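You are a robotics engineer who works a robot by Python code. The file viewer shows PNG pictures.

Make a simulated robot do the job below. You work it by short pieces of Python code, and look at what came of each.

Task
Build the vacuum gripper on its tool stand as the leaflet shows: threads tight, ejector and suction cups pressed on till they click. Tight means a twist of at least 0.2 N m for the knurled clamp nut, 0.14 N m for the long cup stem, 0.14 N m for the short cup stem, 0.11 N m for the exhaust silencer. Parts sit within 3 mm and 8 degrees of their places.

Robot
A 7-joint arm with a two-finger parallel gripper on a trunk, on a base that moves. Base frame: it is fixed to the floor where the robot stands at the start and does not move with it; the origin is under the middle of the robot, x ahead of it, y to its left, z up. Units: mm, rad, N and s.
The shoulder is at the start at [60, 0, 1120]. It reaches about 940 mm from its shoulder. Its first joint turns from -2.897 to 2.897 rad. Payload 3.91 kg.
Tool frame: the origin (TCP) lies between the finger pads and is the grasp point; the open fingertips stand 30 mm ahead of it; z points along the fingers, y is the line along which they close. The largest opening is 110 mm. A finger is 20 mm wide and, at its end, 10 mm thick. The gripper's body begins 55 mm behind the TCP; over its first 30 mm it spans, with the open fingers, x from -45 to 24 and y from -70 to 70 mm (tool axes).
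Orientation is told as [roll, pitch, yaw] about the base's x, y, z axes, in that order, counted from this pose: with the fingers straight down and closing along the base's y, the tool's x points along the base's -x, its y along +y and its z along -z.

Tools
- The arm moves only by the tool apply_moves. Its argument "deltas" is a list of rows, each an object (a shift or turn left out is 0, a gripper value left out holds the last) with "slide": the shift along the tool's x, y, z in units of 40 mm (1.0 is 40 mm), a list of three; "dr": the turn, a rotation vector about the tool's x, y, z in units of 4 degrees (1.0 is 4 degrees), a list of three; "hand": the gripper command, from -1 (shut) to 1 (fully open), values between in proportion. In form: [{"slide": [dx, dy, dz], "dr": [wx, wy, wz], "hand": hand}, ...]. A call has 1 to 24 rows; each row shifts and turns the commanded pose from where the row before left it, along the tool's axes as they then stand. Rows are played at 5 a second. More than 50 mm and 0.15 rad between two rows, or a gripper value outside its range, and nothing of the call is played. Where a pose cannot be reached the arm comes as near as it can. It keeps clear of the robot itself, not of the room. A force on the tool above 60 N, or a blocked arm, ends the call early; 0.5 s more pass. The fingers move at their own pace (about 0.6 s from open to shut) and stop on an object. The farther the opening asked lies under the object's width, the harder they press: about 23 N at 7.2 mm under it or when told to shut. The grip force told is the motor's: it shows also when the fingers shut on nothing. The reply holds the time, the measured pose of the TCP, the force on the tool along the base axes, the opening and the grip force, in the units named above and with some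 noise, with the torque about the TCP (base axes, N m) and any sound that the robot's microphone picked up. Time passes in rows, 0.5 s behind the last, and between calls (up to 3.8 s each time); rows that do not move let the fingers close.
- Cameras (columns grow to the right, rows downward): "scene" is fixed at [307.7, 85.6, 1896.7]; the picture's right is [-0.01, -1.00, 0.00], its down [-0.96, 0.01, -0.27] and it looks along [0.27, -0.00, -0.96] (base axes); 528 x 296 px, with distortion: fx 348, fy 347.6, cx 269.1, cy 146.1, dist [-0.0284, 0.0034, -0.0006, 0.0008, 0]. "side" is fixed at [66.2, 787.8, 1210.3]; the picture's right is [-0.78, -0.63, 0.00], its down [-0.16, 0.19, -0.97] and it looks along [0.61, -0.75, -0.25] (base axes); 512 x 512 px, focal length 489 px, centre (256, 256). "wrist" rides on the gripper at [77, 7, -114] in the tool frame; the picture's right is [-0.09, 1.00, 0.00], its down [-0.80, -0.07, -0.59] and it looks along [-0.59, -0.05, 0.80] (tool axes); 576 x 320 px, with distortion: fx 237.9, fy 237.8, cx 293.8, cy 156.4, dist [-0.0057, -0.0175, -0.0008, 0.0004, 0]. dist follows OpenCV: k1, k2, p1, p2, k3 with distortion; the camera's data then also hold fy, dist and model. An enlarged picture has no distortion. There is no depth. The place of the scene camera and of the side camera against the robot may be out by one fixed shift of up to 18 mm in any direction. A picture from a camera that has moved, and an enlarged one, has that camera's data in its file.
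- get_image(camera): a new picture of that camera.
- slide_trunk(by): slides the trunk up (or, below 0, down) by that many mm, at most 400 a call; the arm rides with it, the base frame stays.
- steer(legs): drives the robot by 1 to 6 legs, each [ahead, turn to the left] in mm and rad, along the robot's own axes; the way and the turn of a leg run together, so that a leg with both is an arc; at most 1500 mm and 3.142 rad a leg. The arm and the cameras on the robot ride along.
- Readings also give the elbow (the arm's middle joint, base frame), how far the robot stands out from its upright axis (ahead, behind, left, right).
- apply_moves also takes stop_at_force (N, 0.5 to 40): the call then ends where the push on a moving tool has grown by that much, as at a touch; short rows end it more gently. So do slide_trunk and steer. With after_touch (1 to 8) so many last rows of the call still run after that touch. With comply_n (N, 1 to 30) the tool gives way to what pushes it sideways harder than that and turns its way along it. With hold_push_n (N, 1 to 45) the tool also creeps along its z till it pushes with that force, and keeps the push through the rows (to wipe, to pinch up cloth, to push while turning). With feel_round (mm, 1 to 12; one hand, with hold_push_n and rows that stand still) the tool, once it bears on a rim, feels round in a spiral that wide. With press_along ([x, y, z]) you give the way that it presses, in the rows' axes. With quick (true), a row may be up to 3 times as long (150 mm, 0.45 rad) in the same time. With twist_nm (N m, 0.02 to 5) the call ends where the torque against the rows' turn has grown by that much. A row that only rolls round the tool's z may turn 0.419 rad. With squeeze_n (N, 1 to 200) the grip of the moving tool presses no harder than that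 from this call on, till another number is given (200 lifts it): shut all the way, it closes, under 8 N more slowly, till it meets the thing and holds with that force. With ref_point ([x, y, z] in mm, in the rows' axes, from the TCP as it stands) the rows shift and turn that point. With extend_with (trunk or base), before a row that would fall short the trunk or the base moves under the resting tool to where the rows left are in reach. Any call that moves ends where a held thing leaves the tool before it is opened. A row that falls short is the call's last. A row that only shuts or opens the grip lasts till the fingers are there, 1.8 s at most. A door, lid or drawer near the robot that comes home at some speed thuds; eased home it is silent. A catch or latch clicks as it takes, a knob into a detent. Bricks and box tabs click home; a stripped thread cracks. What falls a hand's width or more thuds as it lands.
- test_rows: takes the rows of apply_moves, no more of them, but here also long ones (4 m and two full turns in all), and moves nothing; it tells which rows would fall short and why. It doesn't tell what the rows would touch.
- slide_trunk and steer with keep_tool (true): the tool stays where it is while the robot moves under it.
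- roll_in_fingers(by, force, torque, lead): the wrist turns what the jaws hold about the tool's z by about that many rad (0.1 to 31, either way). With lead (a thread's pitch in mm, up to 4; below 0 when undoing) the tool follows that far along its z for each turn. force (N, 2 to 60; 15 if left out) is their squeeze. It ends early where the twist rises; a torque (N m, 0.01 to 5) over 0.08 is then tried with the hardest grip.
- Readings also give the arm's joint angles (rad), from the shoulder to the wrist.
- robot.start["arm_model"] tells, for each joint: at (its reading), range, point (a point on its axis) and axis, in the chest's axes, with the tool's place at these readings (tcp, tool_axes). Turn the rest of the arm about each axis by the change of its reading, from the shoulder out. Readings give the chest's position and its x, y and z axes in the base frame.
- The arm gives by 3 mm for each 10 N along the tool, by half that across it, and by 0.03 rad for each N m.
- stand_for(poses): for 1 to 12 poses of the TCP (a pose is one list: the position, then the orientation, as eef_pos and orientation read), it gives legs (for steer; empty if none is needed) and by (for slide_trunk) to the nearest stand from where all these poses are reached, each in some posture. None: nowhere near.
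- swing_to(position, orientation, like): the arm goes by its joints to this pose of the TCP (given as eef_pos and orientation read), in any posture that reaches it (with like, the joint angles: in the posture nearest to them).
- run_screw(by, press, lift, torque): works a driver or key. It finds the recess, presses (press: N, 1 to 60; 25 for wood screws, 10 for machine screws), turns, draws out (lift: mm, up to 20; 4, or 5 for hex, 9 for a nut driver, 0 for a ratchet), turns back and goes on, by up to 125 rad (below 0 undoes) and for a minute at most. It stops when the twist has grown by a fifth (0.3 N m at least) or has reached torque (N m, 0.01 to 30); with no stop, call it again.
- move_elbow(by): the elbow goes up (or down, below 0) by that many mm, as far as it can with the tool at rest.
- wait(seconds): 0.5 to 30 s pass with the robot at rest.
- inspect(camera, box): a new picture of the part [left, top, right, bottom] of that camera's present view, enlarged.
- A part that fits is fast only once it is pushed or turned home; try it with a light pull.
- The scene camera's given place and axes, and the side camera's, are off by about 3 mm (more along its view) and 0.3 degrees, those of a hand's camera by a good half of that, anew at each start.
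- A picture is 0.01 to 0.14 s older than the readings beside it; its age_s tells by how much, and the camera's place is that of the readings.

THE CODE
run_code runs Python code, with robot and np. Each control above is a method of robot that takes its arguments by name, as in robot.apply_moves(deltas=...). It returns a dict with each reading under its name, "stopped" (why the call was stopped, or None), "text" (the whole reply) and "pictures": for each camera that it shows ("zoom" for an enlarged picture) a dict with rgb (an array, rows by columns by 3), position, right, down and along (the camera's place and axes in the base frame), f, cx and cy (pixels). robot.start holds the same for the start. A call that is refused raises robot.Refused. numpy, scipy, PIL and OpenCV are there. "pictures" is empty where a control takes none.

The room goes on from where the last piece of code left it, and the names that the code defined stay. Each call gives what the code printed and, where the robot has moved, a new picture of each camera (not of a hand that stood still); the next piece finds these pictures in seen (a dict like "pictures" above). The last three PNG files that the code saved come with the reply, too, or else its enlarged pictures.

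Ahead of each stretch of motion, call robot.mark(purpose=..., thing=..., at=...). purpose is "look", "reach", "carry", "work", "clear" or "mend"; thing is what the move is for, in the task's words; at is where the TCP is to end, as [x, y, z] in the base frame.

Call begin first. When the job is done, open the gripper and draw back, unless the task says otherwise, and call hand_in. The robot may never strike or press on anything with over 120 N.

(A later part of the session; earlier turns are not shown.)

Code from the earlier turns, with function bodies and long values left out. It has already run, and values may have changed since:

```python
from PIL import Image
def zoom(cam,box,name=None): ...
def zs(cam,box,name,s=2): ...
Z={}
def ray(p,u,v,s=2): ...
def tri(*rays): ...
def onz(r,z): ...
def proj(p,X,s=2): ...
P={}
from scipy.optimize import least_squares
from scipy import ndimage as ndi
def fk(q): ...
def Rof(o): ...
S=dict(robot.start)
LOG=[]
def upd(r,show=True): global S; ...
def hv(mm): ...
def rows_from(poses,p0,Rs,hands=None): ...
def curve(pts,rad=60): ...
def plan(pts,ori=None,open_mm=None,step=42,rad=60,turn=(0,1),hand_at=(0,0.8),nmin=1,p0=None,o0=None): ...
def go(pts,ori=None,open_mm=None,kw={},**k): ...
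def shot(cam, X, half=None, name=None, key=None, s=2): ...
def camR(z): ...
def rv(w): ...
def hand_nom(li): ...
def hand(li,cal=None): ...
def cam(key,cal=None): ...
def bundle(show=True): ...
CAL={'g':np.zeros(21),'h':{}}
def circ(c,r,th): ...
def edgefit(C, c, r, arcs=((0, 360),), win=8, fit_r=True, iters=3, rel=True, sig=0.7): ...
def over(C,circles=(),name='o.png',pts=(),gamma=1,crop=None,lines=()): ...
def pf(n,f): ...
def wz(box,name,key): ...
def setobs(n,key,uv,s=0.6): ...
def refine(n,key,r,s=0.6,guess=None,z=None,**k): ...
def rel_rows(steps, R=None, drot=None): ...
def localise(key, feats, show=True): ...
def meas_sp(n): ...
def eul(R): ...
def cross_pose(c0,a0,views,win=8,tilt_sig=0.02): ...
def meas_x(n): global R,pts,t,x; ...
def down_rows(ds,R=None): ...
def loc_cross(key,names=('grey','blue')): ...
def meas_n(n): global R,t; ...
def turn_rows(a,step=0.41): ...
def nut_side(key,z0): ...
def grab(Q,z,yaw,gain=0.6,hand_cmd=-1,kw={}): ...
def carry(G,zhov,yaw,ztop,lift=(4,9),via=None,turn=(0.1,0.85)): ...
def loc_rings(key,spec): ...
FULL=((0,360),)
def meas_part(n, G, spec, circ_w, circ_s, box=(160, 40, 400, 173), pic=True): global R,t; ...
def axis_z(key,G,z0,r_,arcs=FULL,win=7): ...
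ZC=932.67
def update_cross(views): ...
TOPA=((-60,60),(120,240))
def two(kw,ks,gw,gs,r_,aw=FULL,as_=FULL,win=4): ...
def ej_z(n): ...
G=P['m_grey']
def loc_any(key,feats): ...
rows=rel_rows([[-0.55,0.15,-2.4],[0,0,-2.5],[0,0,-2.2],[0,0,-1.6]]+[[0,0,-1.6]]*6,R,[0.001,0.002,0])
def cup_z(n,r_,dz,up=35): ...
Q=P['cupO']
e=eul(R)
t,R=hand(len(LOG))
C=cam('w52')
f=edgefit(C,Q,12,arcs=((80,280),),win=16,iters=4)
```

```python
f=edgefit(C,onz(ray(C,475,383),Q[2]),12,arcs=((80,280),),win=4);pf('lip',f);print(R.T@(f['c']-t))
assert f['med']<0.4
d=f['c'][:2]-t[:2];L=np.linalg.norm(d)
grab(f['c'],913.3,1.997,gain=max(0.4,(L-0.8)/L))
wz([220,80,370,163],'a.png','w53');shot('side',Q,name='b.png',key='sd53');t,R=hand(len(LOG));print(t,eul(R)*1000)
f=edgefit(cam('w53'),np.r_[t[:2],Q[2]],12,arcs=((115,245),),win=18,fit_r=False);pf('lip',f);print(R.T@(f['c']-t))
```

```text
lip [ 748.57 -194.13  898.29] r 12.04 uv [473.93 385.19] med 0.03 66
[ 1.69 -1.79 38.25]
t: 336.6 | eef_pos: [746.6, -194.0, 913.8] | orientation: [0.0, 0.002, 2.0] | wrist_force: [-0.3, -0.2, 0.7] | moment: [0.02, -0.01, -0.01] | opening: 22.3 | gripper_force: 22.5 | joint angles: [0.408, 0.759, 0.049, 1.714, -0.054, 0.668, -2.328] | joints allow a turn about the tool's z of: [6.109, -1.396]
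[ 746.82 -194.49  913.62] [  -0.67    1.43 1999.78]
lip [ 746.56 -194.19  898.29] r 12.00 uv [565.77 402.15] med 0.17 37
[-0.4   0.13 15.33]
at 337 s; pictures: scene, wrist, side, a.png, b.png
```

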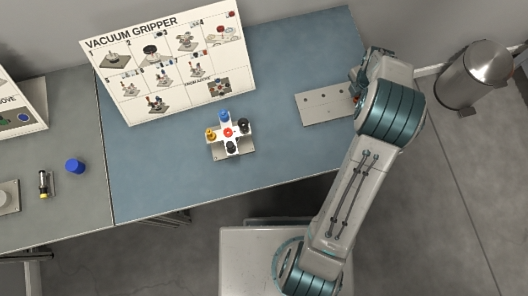

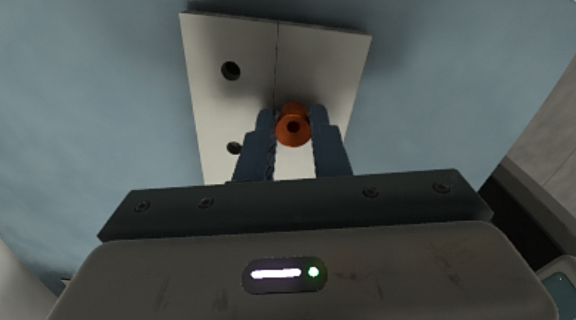

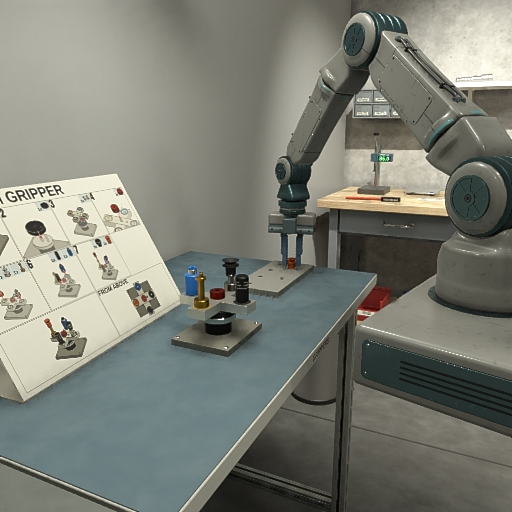

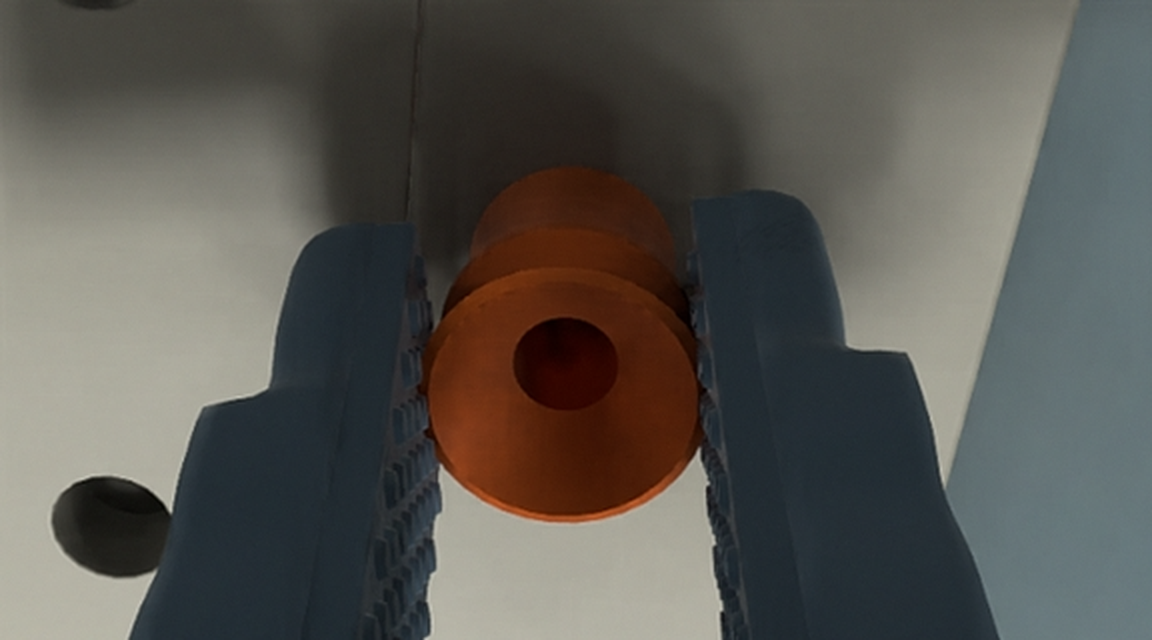

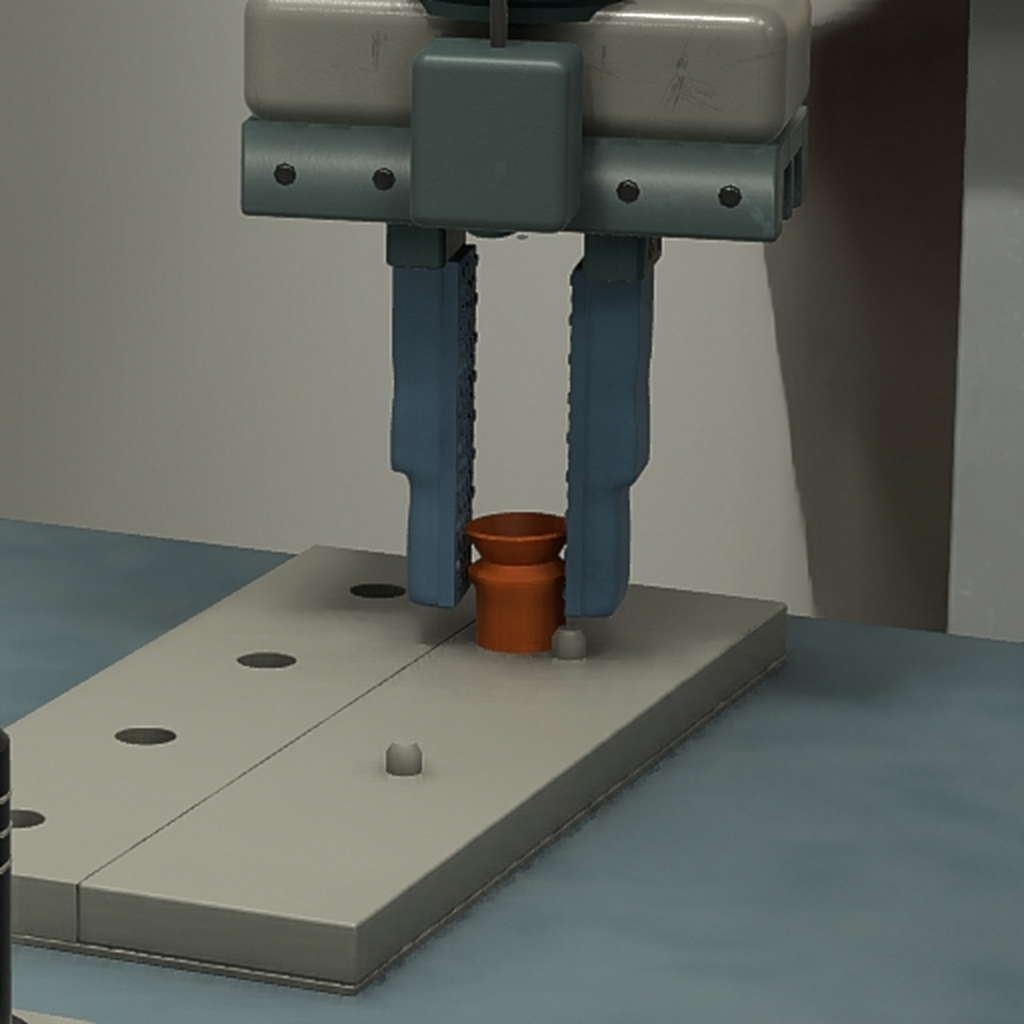

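```python
G=P['m_gold'];robot.mark(purpose='carry',thing='orange suction cup',at=[G[0],G[1],1023])
carry(G,1038,2.35,1070)
wz([170,0,440,150],'a.png','w54');shot('side',G+[0,0,50],name='b.png',key='sd54')
t,R=hand(len(LOG));print(t,eul(R)*1000,G)
```

```text
t: 341.5 | eef_pos: [616.1, 252.8, 1037.0] | orientation: [0.006, -0.004, 2.348] | wrist_force: [-0.2, -1.1, 0.5] | moment: [0.0, 0.03, 0.01] | opening: 22.3 | gripper_force: 23.0 | joint angles: [-0.3, 0.386, 0.356, 1.981, -0.178, 0.812, -1.588] | joints allow a turn about the tool's z of: [5.76, -2.269]
[ 615.95  252.21 1037.05] [   5.39   -4.11 2347.68] [615.36 251.21 932.67]
at 342 s; pictures: scene, wrist, side, a.png, b.png
```

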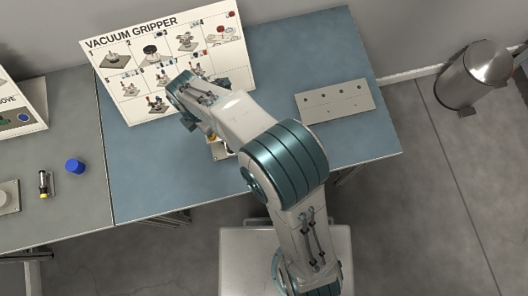

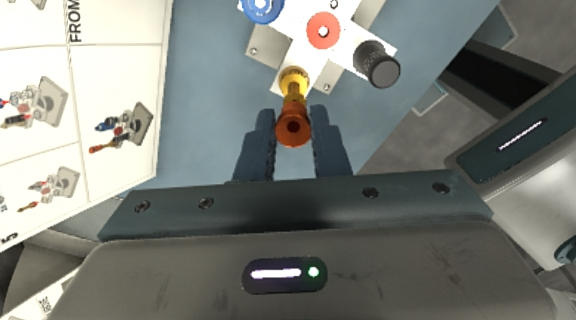

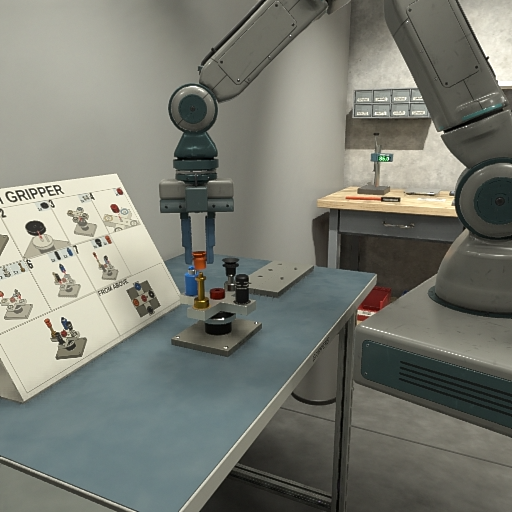

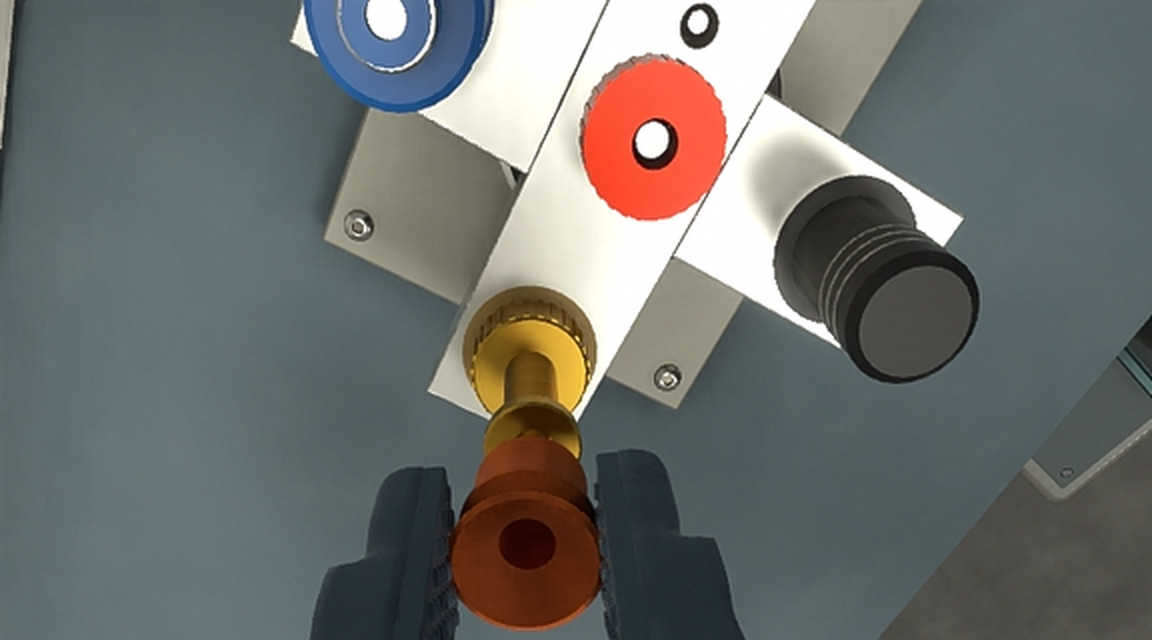

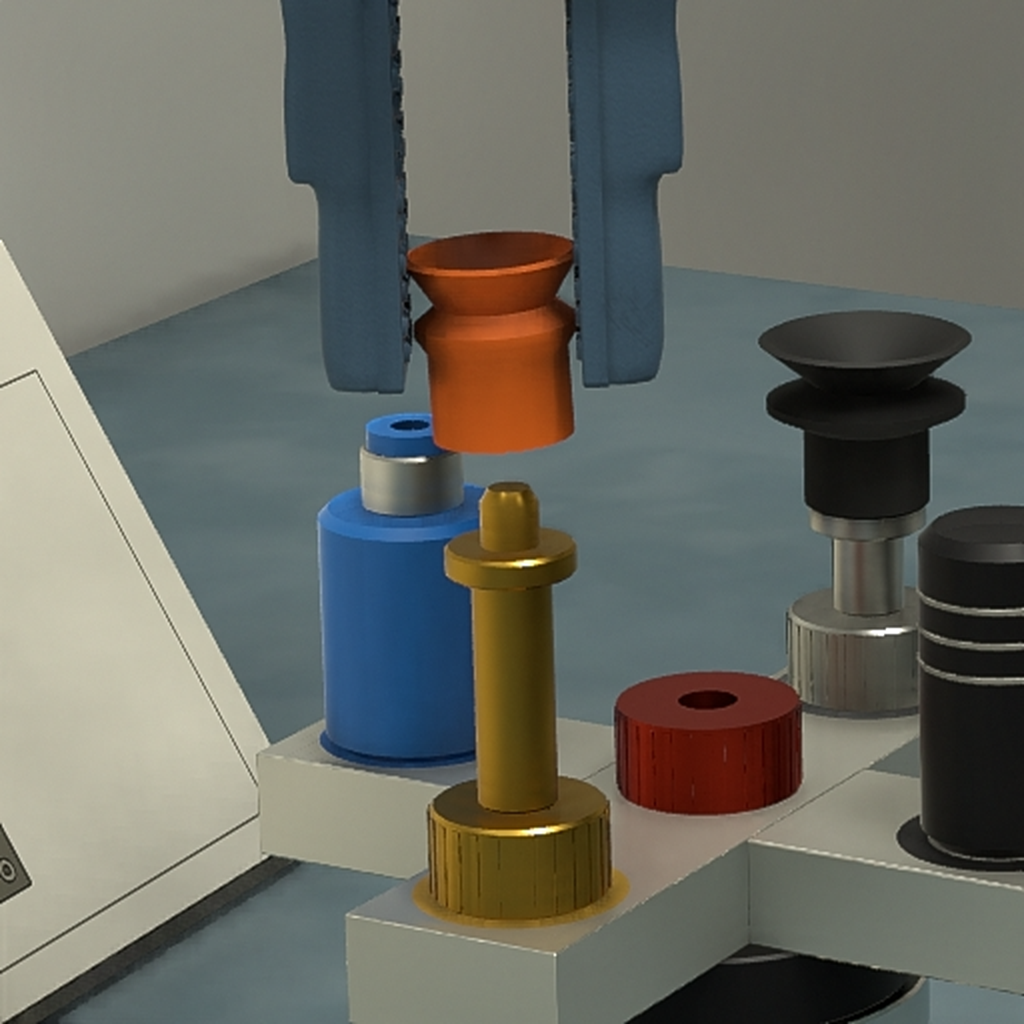

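```python
loc_any('w54',[(P['m_blk']+[0,0,45.9],9.5,FULL),(P['m_gold'],14.87,((-90,90),)),(np.r_[P['stud'][:2],945.45],4.3,((120,330),))])
t,R=hand(len(LOG));print(t,eul(R)*1000)
wz([235,90,350,154],None,'w54b')
def tilt_fit(x,specs,wins=(14,8,4,3)):
    def pts(x,h,r_,th): return x[:3]+(rv([x[3],x[4],0])@np.stack([r_*np.cos(th),r_*np.sin(th),0*th+h])).T
    imgs={}
    for key,*_ in specs:
        im=np.sqrt(Z[key]['rgb'].astype(float)+4);imgs[key]=np.stack([ndi.gaussian_filter(im[...,k],0.7) for k in range(3)],-1)
    for win in wins:
        ms=[]
        for key,h,r_,arcs in specs:
            C=cam(key);a0=np.arctan2(*(C['position']-x[:3])[1::-1]);th=a0+np.radians(np.concatenate([np.arange(a,b,4) for a,b in arcs]))
            u=proj(C,pts(x,h,r_,th));tt=proj(C,pts(x,h,r_,th+1e-3))-u;tt/=np.linalg.norm(tt,axis=1)[:,None];n=np.stack([tt[:,1],-tt[:,0]],-1)
            ds=np.arange(-win,win+.01,0.25);Qq=(u[:,None]+ds[None,:,None]*n[:,None])/2-0.5
            v=np.stack([ndi.map_coordinates(imgs[key][...,k],[Qq[...,1],Qq[...,0]],order=3,mode='nearest') for k in range(3)],-1)
            j=np.linalg.norm(np.gradient(v,axis=1),axis=-1).argmax(1);ms.append((C,h,r_,th,u+ds[j][:,None]*n,n))
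        F=lambda x:[((proj(C,pts(x,h,r_,th))-E)*n).sum(1) for C,h,r_,th,E,n in ms]
        x=least_squares(lambda x:np.concatenate(F(x)),x,loss='cauchy',f_scale=1,x_scale=[1,1,1,.03,.03]).x
    print([round(float(np.median(np.abs(f))),2) for f in F(x)])
    return x,pts
specs=[('w54b',25,12.03,((115,245),(-50,50))),('w54b',19,4.6,FULL),('w54b',0,9.45,((-70,70),)),('sd54',25,12.0,((110,250),)),('sd54',0,9.45,((-88,88),))]
c0=t+R@[-0.4,1,40.3];w0=R@np.array([-0.04,0,0])
x,pf_=tilt_fit(np.r_[c0,w0[:2]],specs);print('bottom off',x[:3]-G,'tilt',x[3:]*1000,'in hand',R.T@(x[:3]-t))
th=np.linspace(0,6.28,40)
over(cam('w54b'),[],'a.png',pts=np.concatenate([pf_(x,h,r_,th) for k,h,r_,_ in specs[:3]]));over(cam('sd54'),[],'b.png',pts=np.concatenate([pf_(x,h,r_,th) for k,h,r_,_ in specs[3:]]),crop=(300,180,700,600))
```

```text
poor [625.59 202.7  945.45] 0.6272691165673758 41
hand corr [-0.06 -0.09 -0.63 -0.33 -0.01 -1.75] [-3.22  0.65 -3.65  1.05  6.55 -1.69]
[ 615.89  252.12 1036.42] [   5.61   -3.87 2345.93]
[0.54, 2.41, 2.6, 0.4, 0.9]
bottom off [ 0.56 -0.19 65.39] tilt [-23.04  23.33] in hand [ 0.96  0.53 38.36]
at 342 s; pictures: a.png, b.png
```

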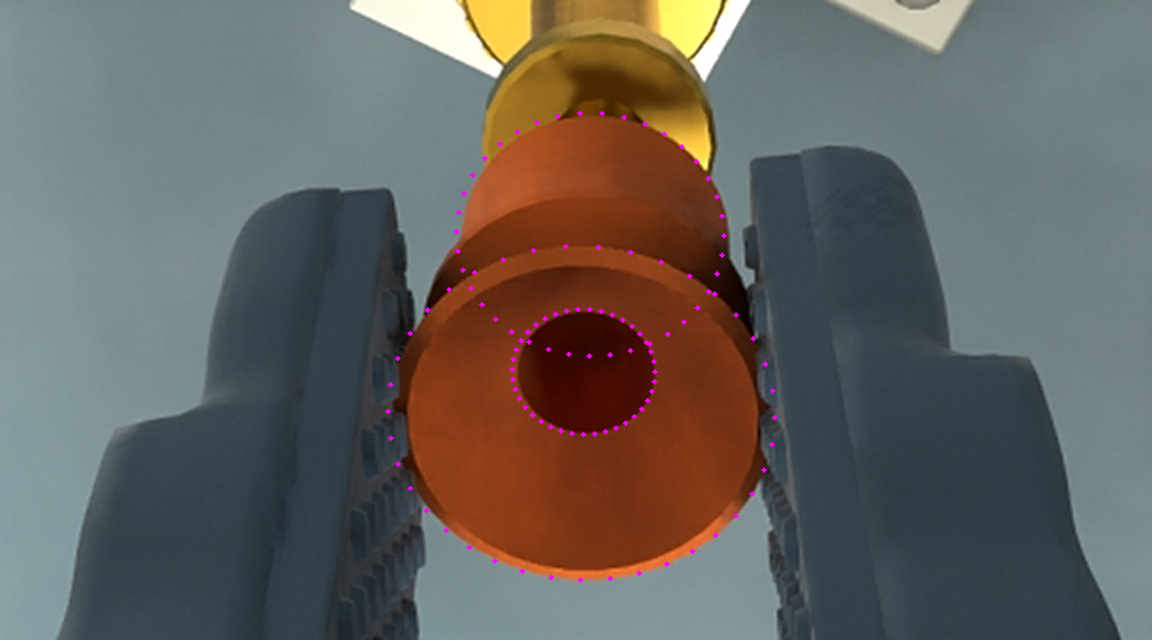

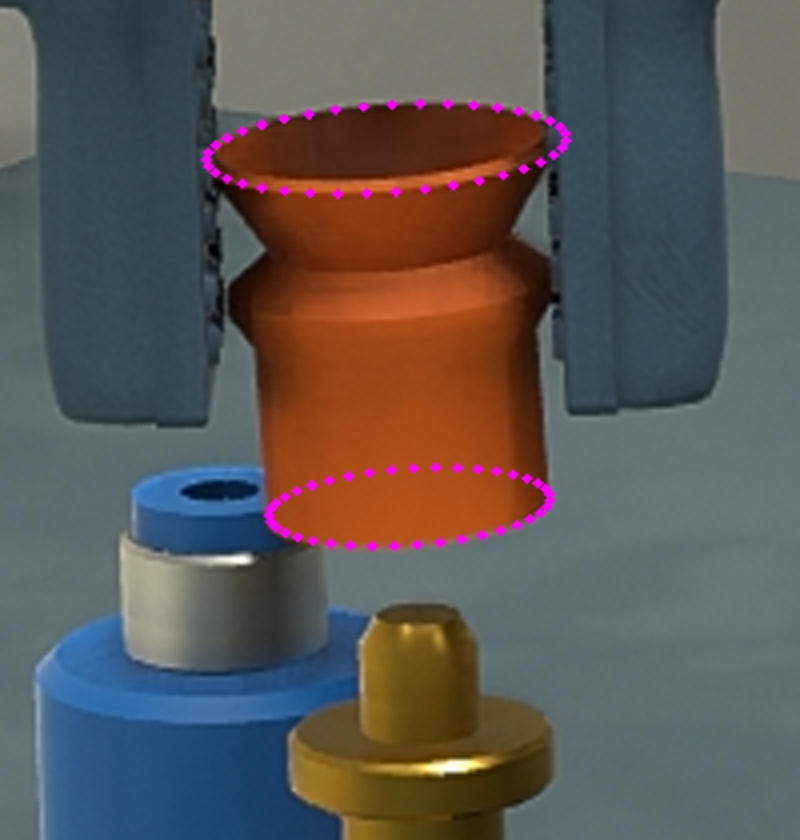

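```python
CAL['h'].pop(len(LOG),None)
loc_any('w54',[(P['m_blk']+[0,0,45.9],9.5,FULL),(P['m_gold'],14.87,((-90,90),))])
t,R=hand(len(LOG));print(t,eul(R)*1000)
specs[1]=('w54b',19,4.45,FULL);specs[2]=('w54b',0,9.4,((-70,70),))
x,pf_=tilt_fit(x,specs,wins=(10,6,4,3));print('bottom off',x[:3]-G,'tilt',x[3:]*1000,'in hand',R.T@(x[:3]-t))
```

```text
hand corr [ 0.4   0.28 -0.05  0.01 -0.1  -0.06] [-0.01  0.12 -0.16 -0.17]
[ 616.35  252.5  1037.  ] [   5.31   -4.05 2347.62]
[0.51, 0.25, 0.26, 0.49, 0.49]
bottom off [ 0.48  0.26 65.45] tilt [-26.58  34.57] in hand [ 0.53  0.88 38.88]
at 342 s; pictures: none, as the robot has not moved
```

```python
robot.mark(purpose='work',thing='orange suction cup',at=[G[0],G[1],1021.5])
rows=rel_rows([[-0.15,-0.05,-2.4],[0,0,-2.5],[0,0,-2.2],[0,0,-1.6]]+[[0,0,-1.6]]*6,R)
r=upd(robot.apply_moves(deltas=rows,stop_at_force=9))
cup_z(55,12,13.9,50)
```

```text
t: 343.7 | eef_pos: [615.8, 253.0, 1021.4] | orientation: [-0.007, 0.003, 2.348] | wrist_force: [-0.6, -1.0, 8.2] | moment: [0.04, -0.1, -0.03] | opening: 22.3 | gripper_force: 22.6 | joint angles: [-0.311, 0.408, 0.347, 2.004, -0.199, 0.756, -1.571] | joints allow a turn about the tool's z of: [5.76, -2.269] | heard: snap
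z 1007.78 over cross 75.11 [0.08, 0.08] 0.32
at 344 s; pictures: scene, wrist, side, b.png
```

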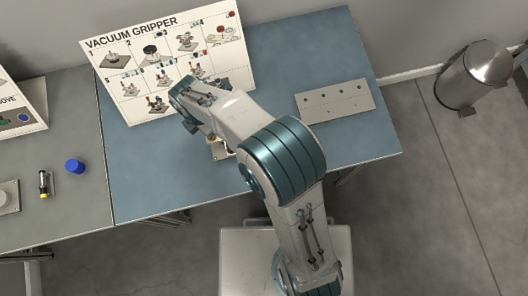

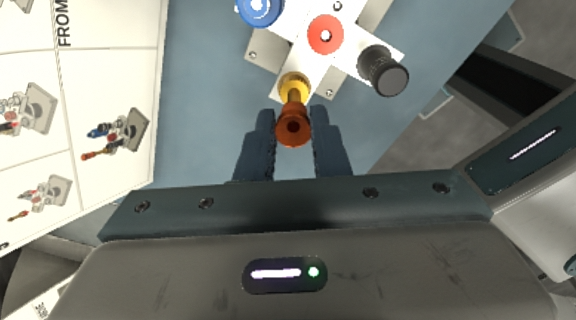

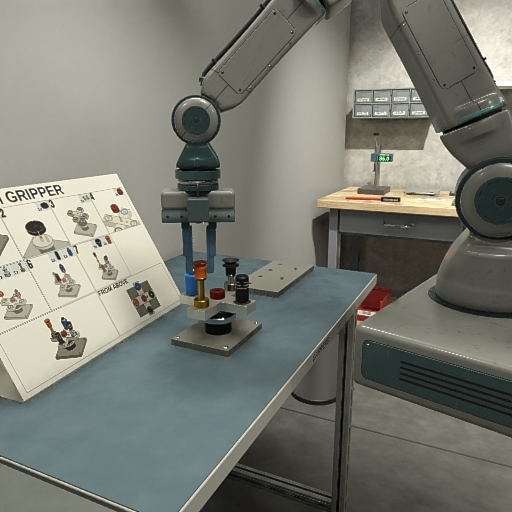

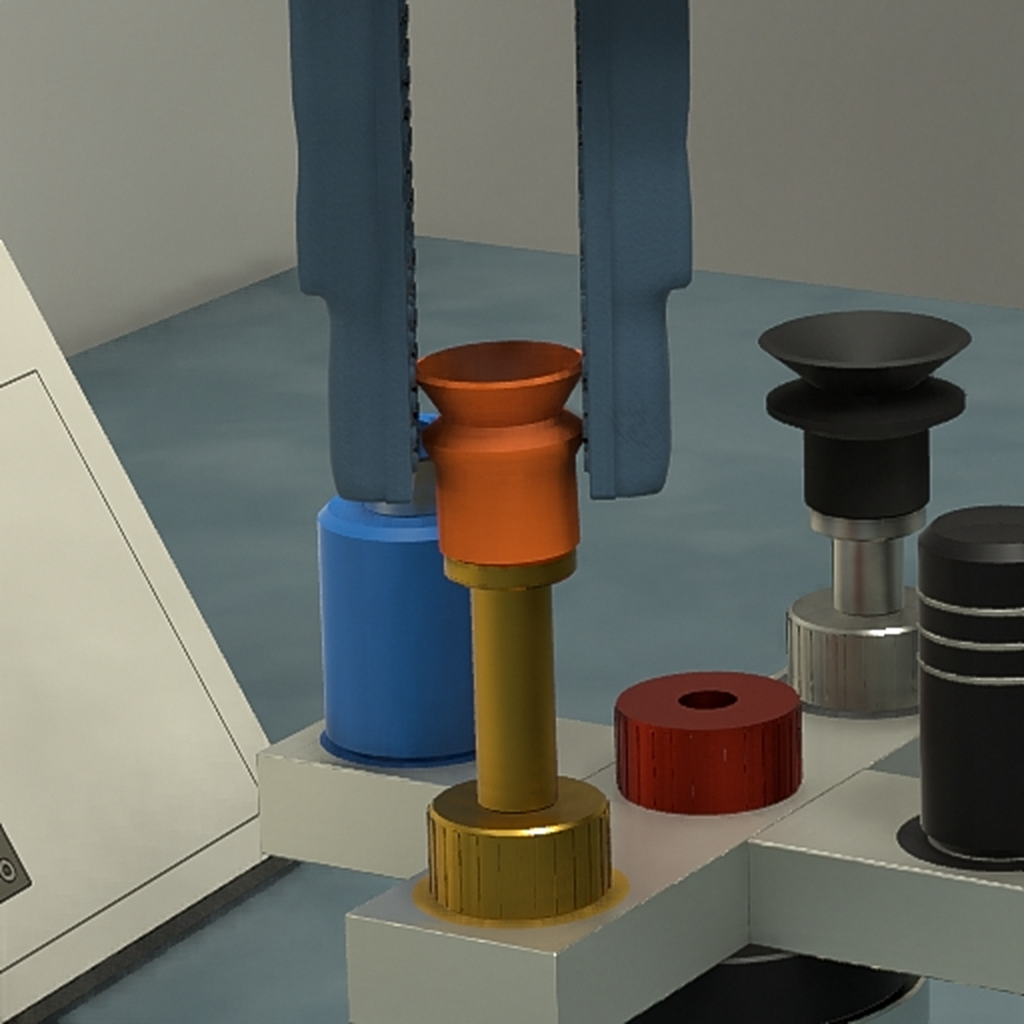

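```python
r=upd(robot.apply_moves(deltas=down_rows([-2.1,-2.0])+[{}]*3))
cup_z(56,12,13.9,50)
# has the nut turned since it was tightened? compare its knurl in old and new side pictures
def unwrap(key,c,r_,z0,z1):
    D=cam(key);a0=np.arctan2(*(D['position']-c)[1::-1]);th=a0+np.radians(np.arange(-60,60,0.25));out=[]
    for z in np.linspace(z1,z0,40):
        u=proj(D,circ(np.r_[c[:2],z],r_,th))/2-0.5;out.append(np.stack([ndi.map_coordinates(D['rgb'][...,k].astype(float),[u[:,1],u[:,0]],order=1) for k in range(3)],-1))
    return np.array(out)
im=np.concatenate([np.pad(unwrap(k,P['stud'],13.2,934.5,943.5),((2,2),(0,0),(0,0))) for k in['sd22s','sd28s','sd34s','sd40s','sd56']])
Image.fromarray(np.clip(im*2.2,0,255).astype(np.uint8)).resize((960,440)).save('a.png')
```

```text
t: 344.8 | eef_pos: [615.8, 253.1, 1021.4] | orientation: [-0.002, 0.001, 2.346] | wrist_force: [-0.8, -1.1, -2.7] | mean force: [-0.35, -0.51, -2.29] | moment: [0.04, -0.05, -0.01] | opening: 22.3 | gripper_force: 23.3 | joint angles: [-0.311, 0.407, 0.347, 2.004, -0.199, 0.759, -1.569] | joints allow a turn about the tool's z of: [5.76, -2.269]
z 1007.81 over cross 75.14 [0.11, 0.11] 0.26
at 345 s; pictures: scene, wrist, side, b.png, a.png
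```

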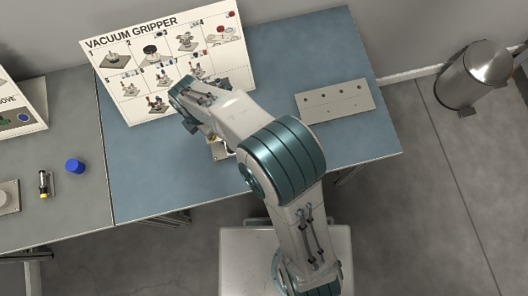

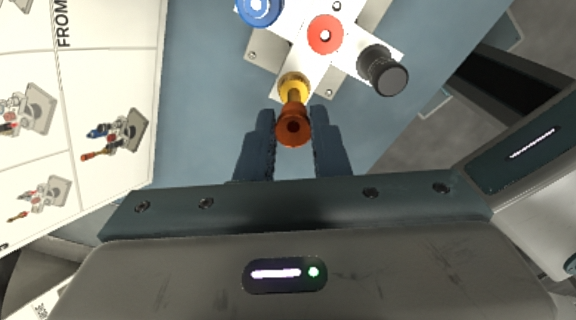

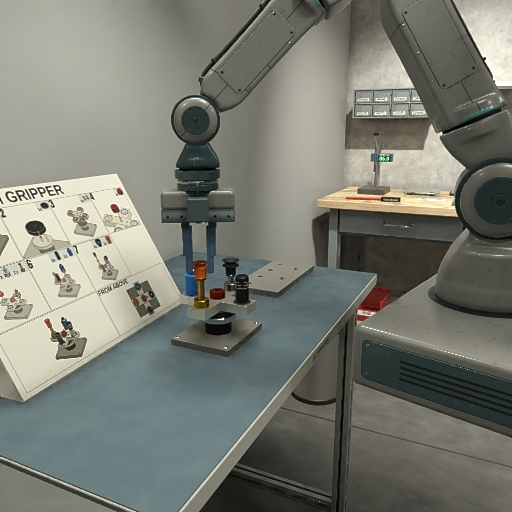

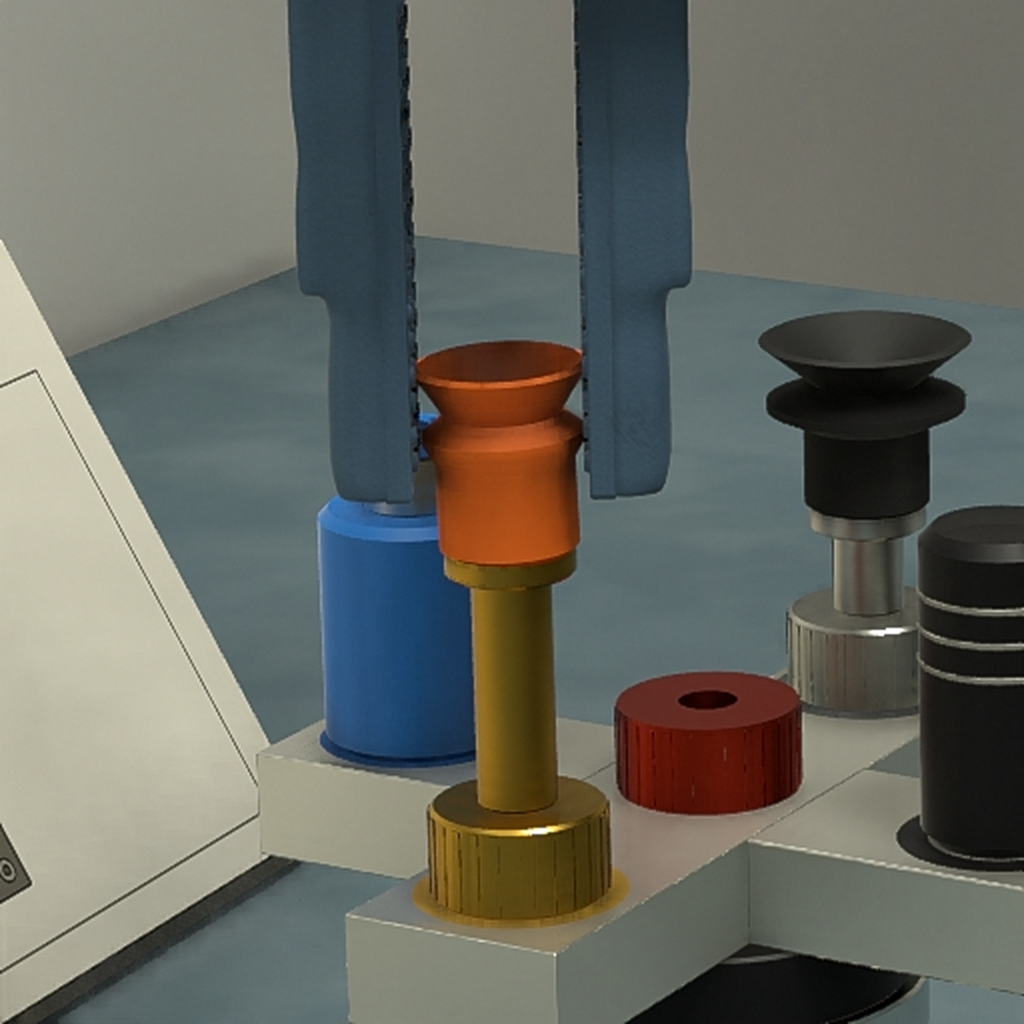

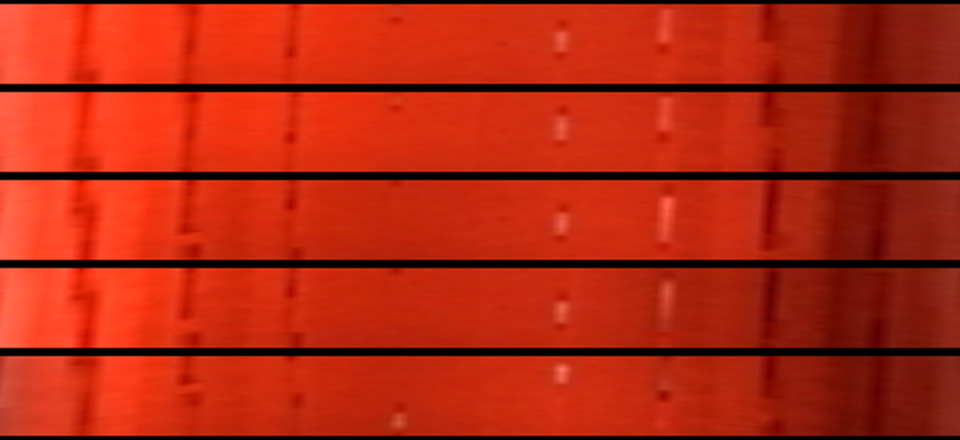

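```python
robot.mark(purpose='clear',thing='orange suction cup',at=[590,60,1140])
upd(robot.apply_moves(deltas=[{'hand':hv(44)}]))
t=np.array(S['eef_pos'])
go([[t[0],t[1],1115],[590,60,1140]],open_mm=110,hand_at=(0.25,1),rad=45)
shot('side',[626,203,945],half=52,name='a.png',key='sdF');shot('scene',[626,203,965],half=52,name='b.png',key='scF')
for n,g,h,r_,arcs in[('orange cup','m_gold',75,12,((110,250),)),('black cup','m_grey',55,15.95,((110,250),)),('ejector','m_blue',48,2.85,FULL),('silencer','m_blk',46,9.5,TOPA),('nut','stud',12.8,4.25,FULL)]:
    c=np.r_[P[g][:2],ZC+h];C=cam('scF');D=cam('sdF')
    a=edgefit(C,c,r_,arcs=arcs,win=3,fit_r=False);b=edgefit(D,c,r_,arcs=arcs,win=4,fit_r=False)
    X,e=tri(ray(C,*a['uv']),ray(D,*b['uv']));print(n,X-c,e)
```

```text
t: 345.5 | eef_pos: [617.4, 251.2, 1022.9] | orientation: [0.002, -0.004, 2.348] | wrist_force: [0.7, 0.4, -0.4] | mean force: [0.12, 0.03, -0.94] | moment: [-0.03, -0.05, -0.02] | opening: 44.3 | gripper_force: 0.1 | joint angles: [-0.305, 0.41, 0.351, 1.993, -0.192, 0.771, -1.576] | joints allow a turn about the tool's z of: [5.76, -2.269]
t: 347.8 | eef_pos: [588.7, 59.4, 1139.4] | orientation: [0.001, -0.004, 2.348] | wrist_force: [-0.3, -0.1, -0.4] | moment: [-0.03, 0.01, 0.0] | opening: 110.0 | gripper_force: 0.1 | joint angles: [0.054, -0.017, 0.222, 2.154, 0.009, 1.009, -2.182] | joints allow a turn about the tool's z of: [5.061, -0.698]
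orange cup [ 0.15 -0.25  0.15] [0.09, 0.09]
black cup [ 0.12 -0.16  0.04] [0.07, 0.07]
ejector [ 0.08 -0.06 -0.21] [0.12, 0.12]
silencer [ 0.07 -0.17 -0.13] [0.03, 0.03]
nut [-0.09 -0.03 -0.08] [0.05, 0.05]
at 348 s; pictures: scene, wrist, side, a.png, b.png
```

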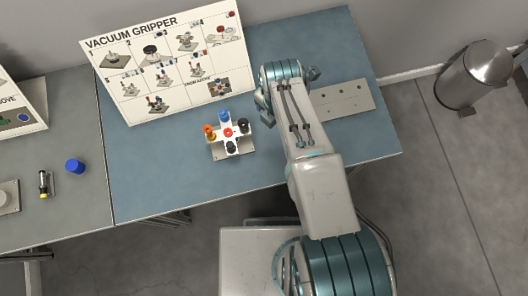

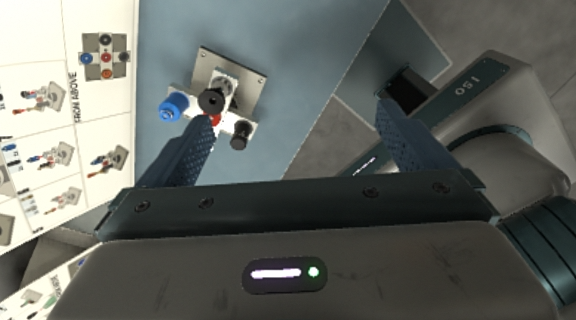

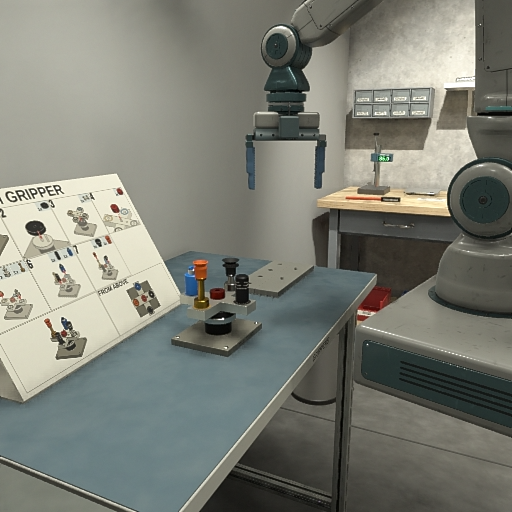

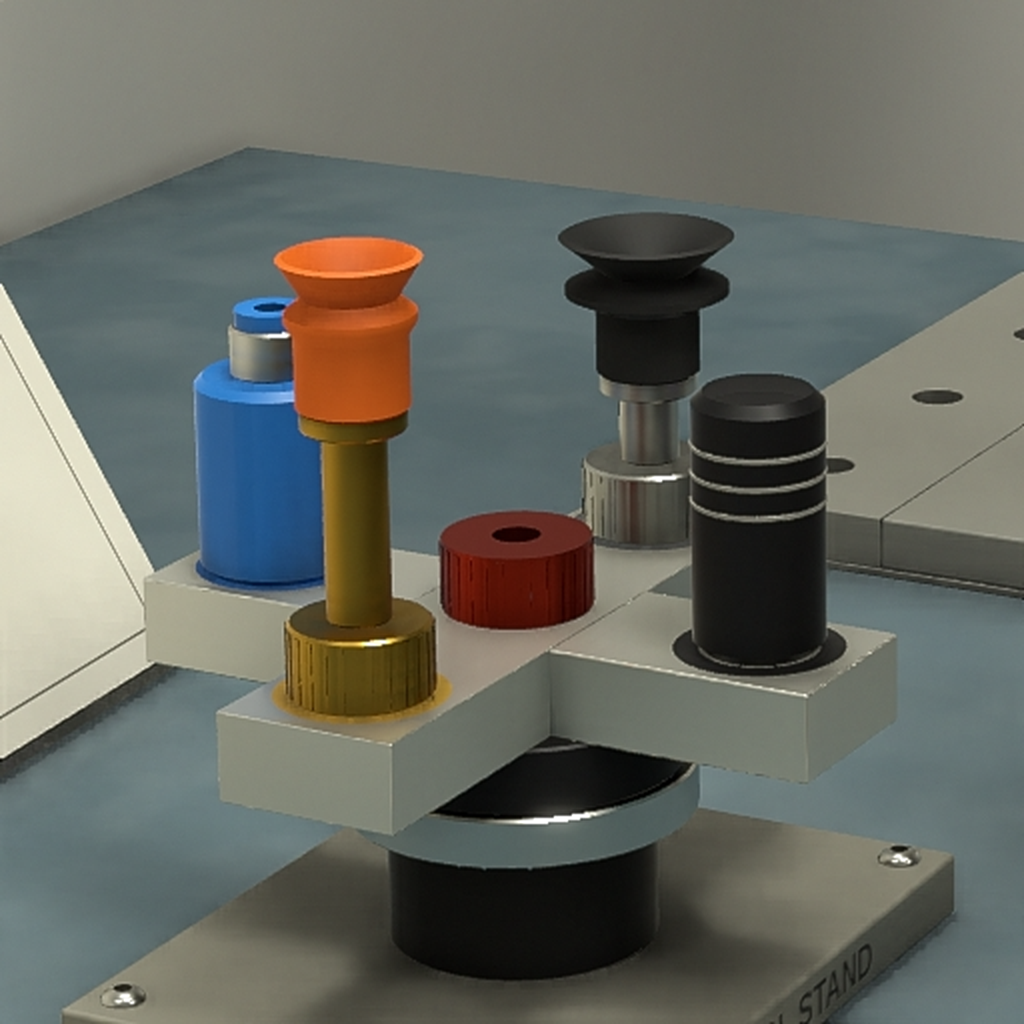

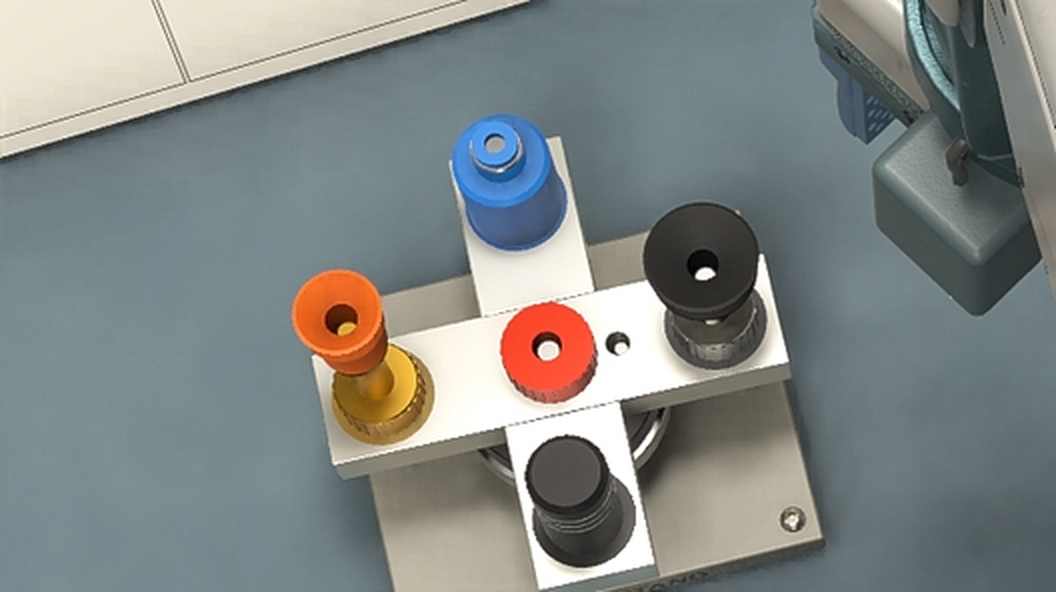

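Request:
hand_in()

```text
Handed in.
```

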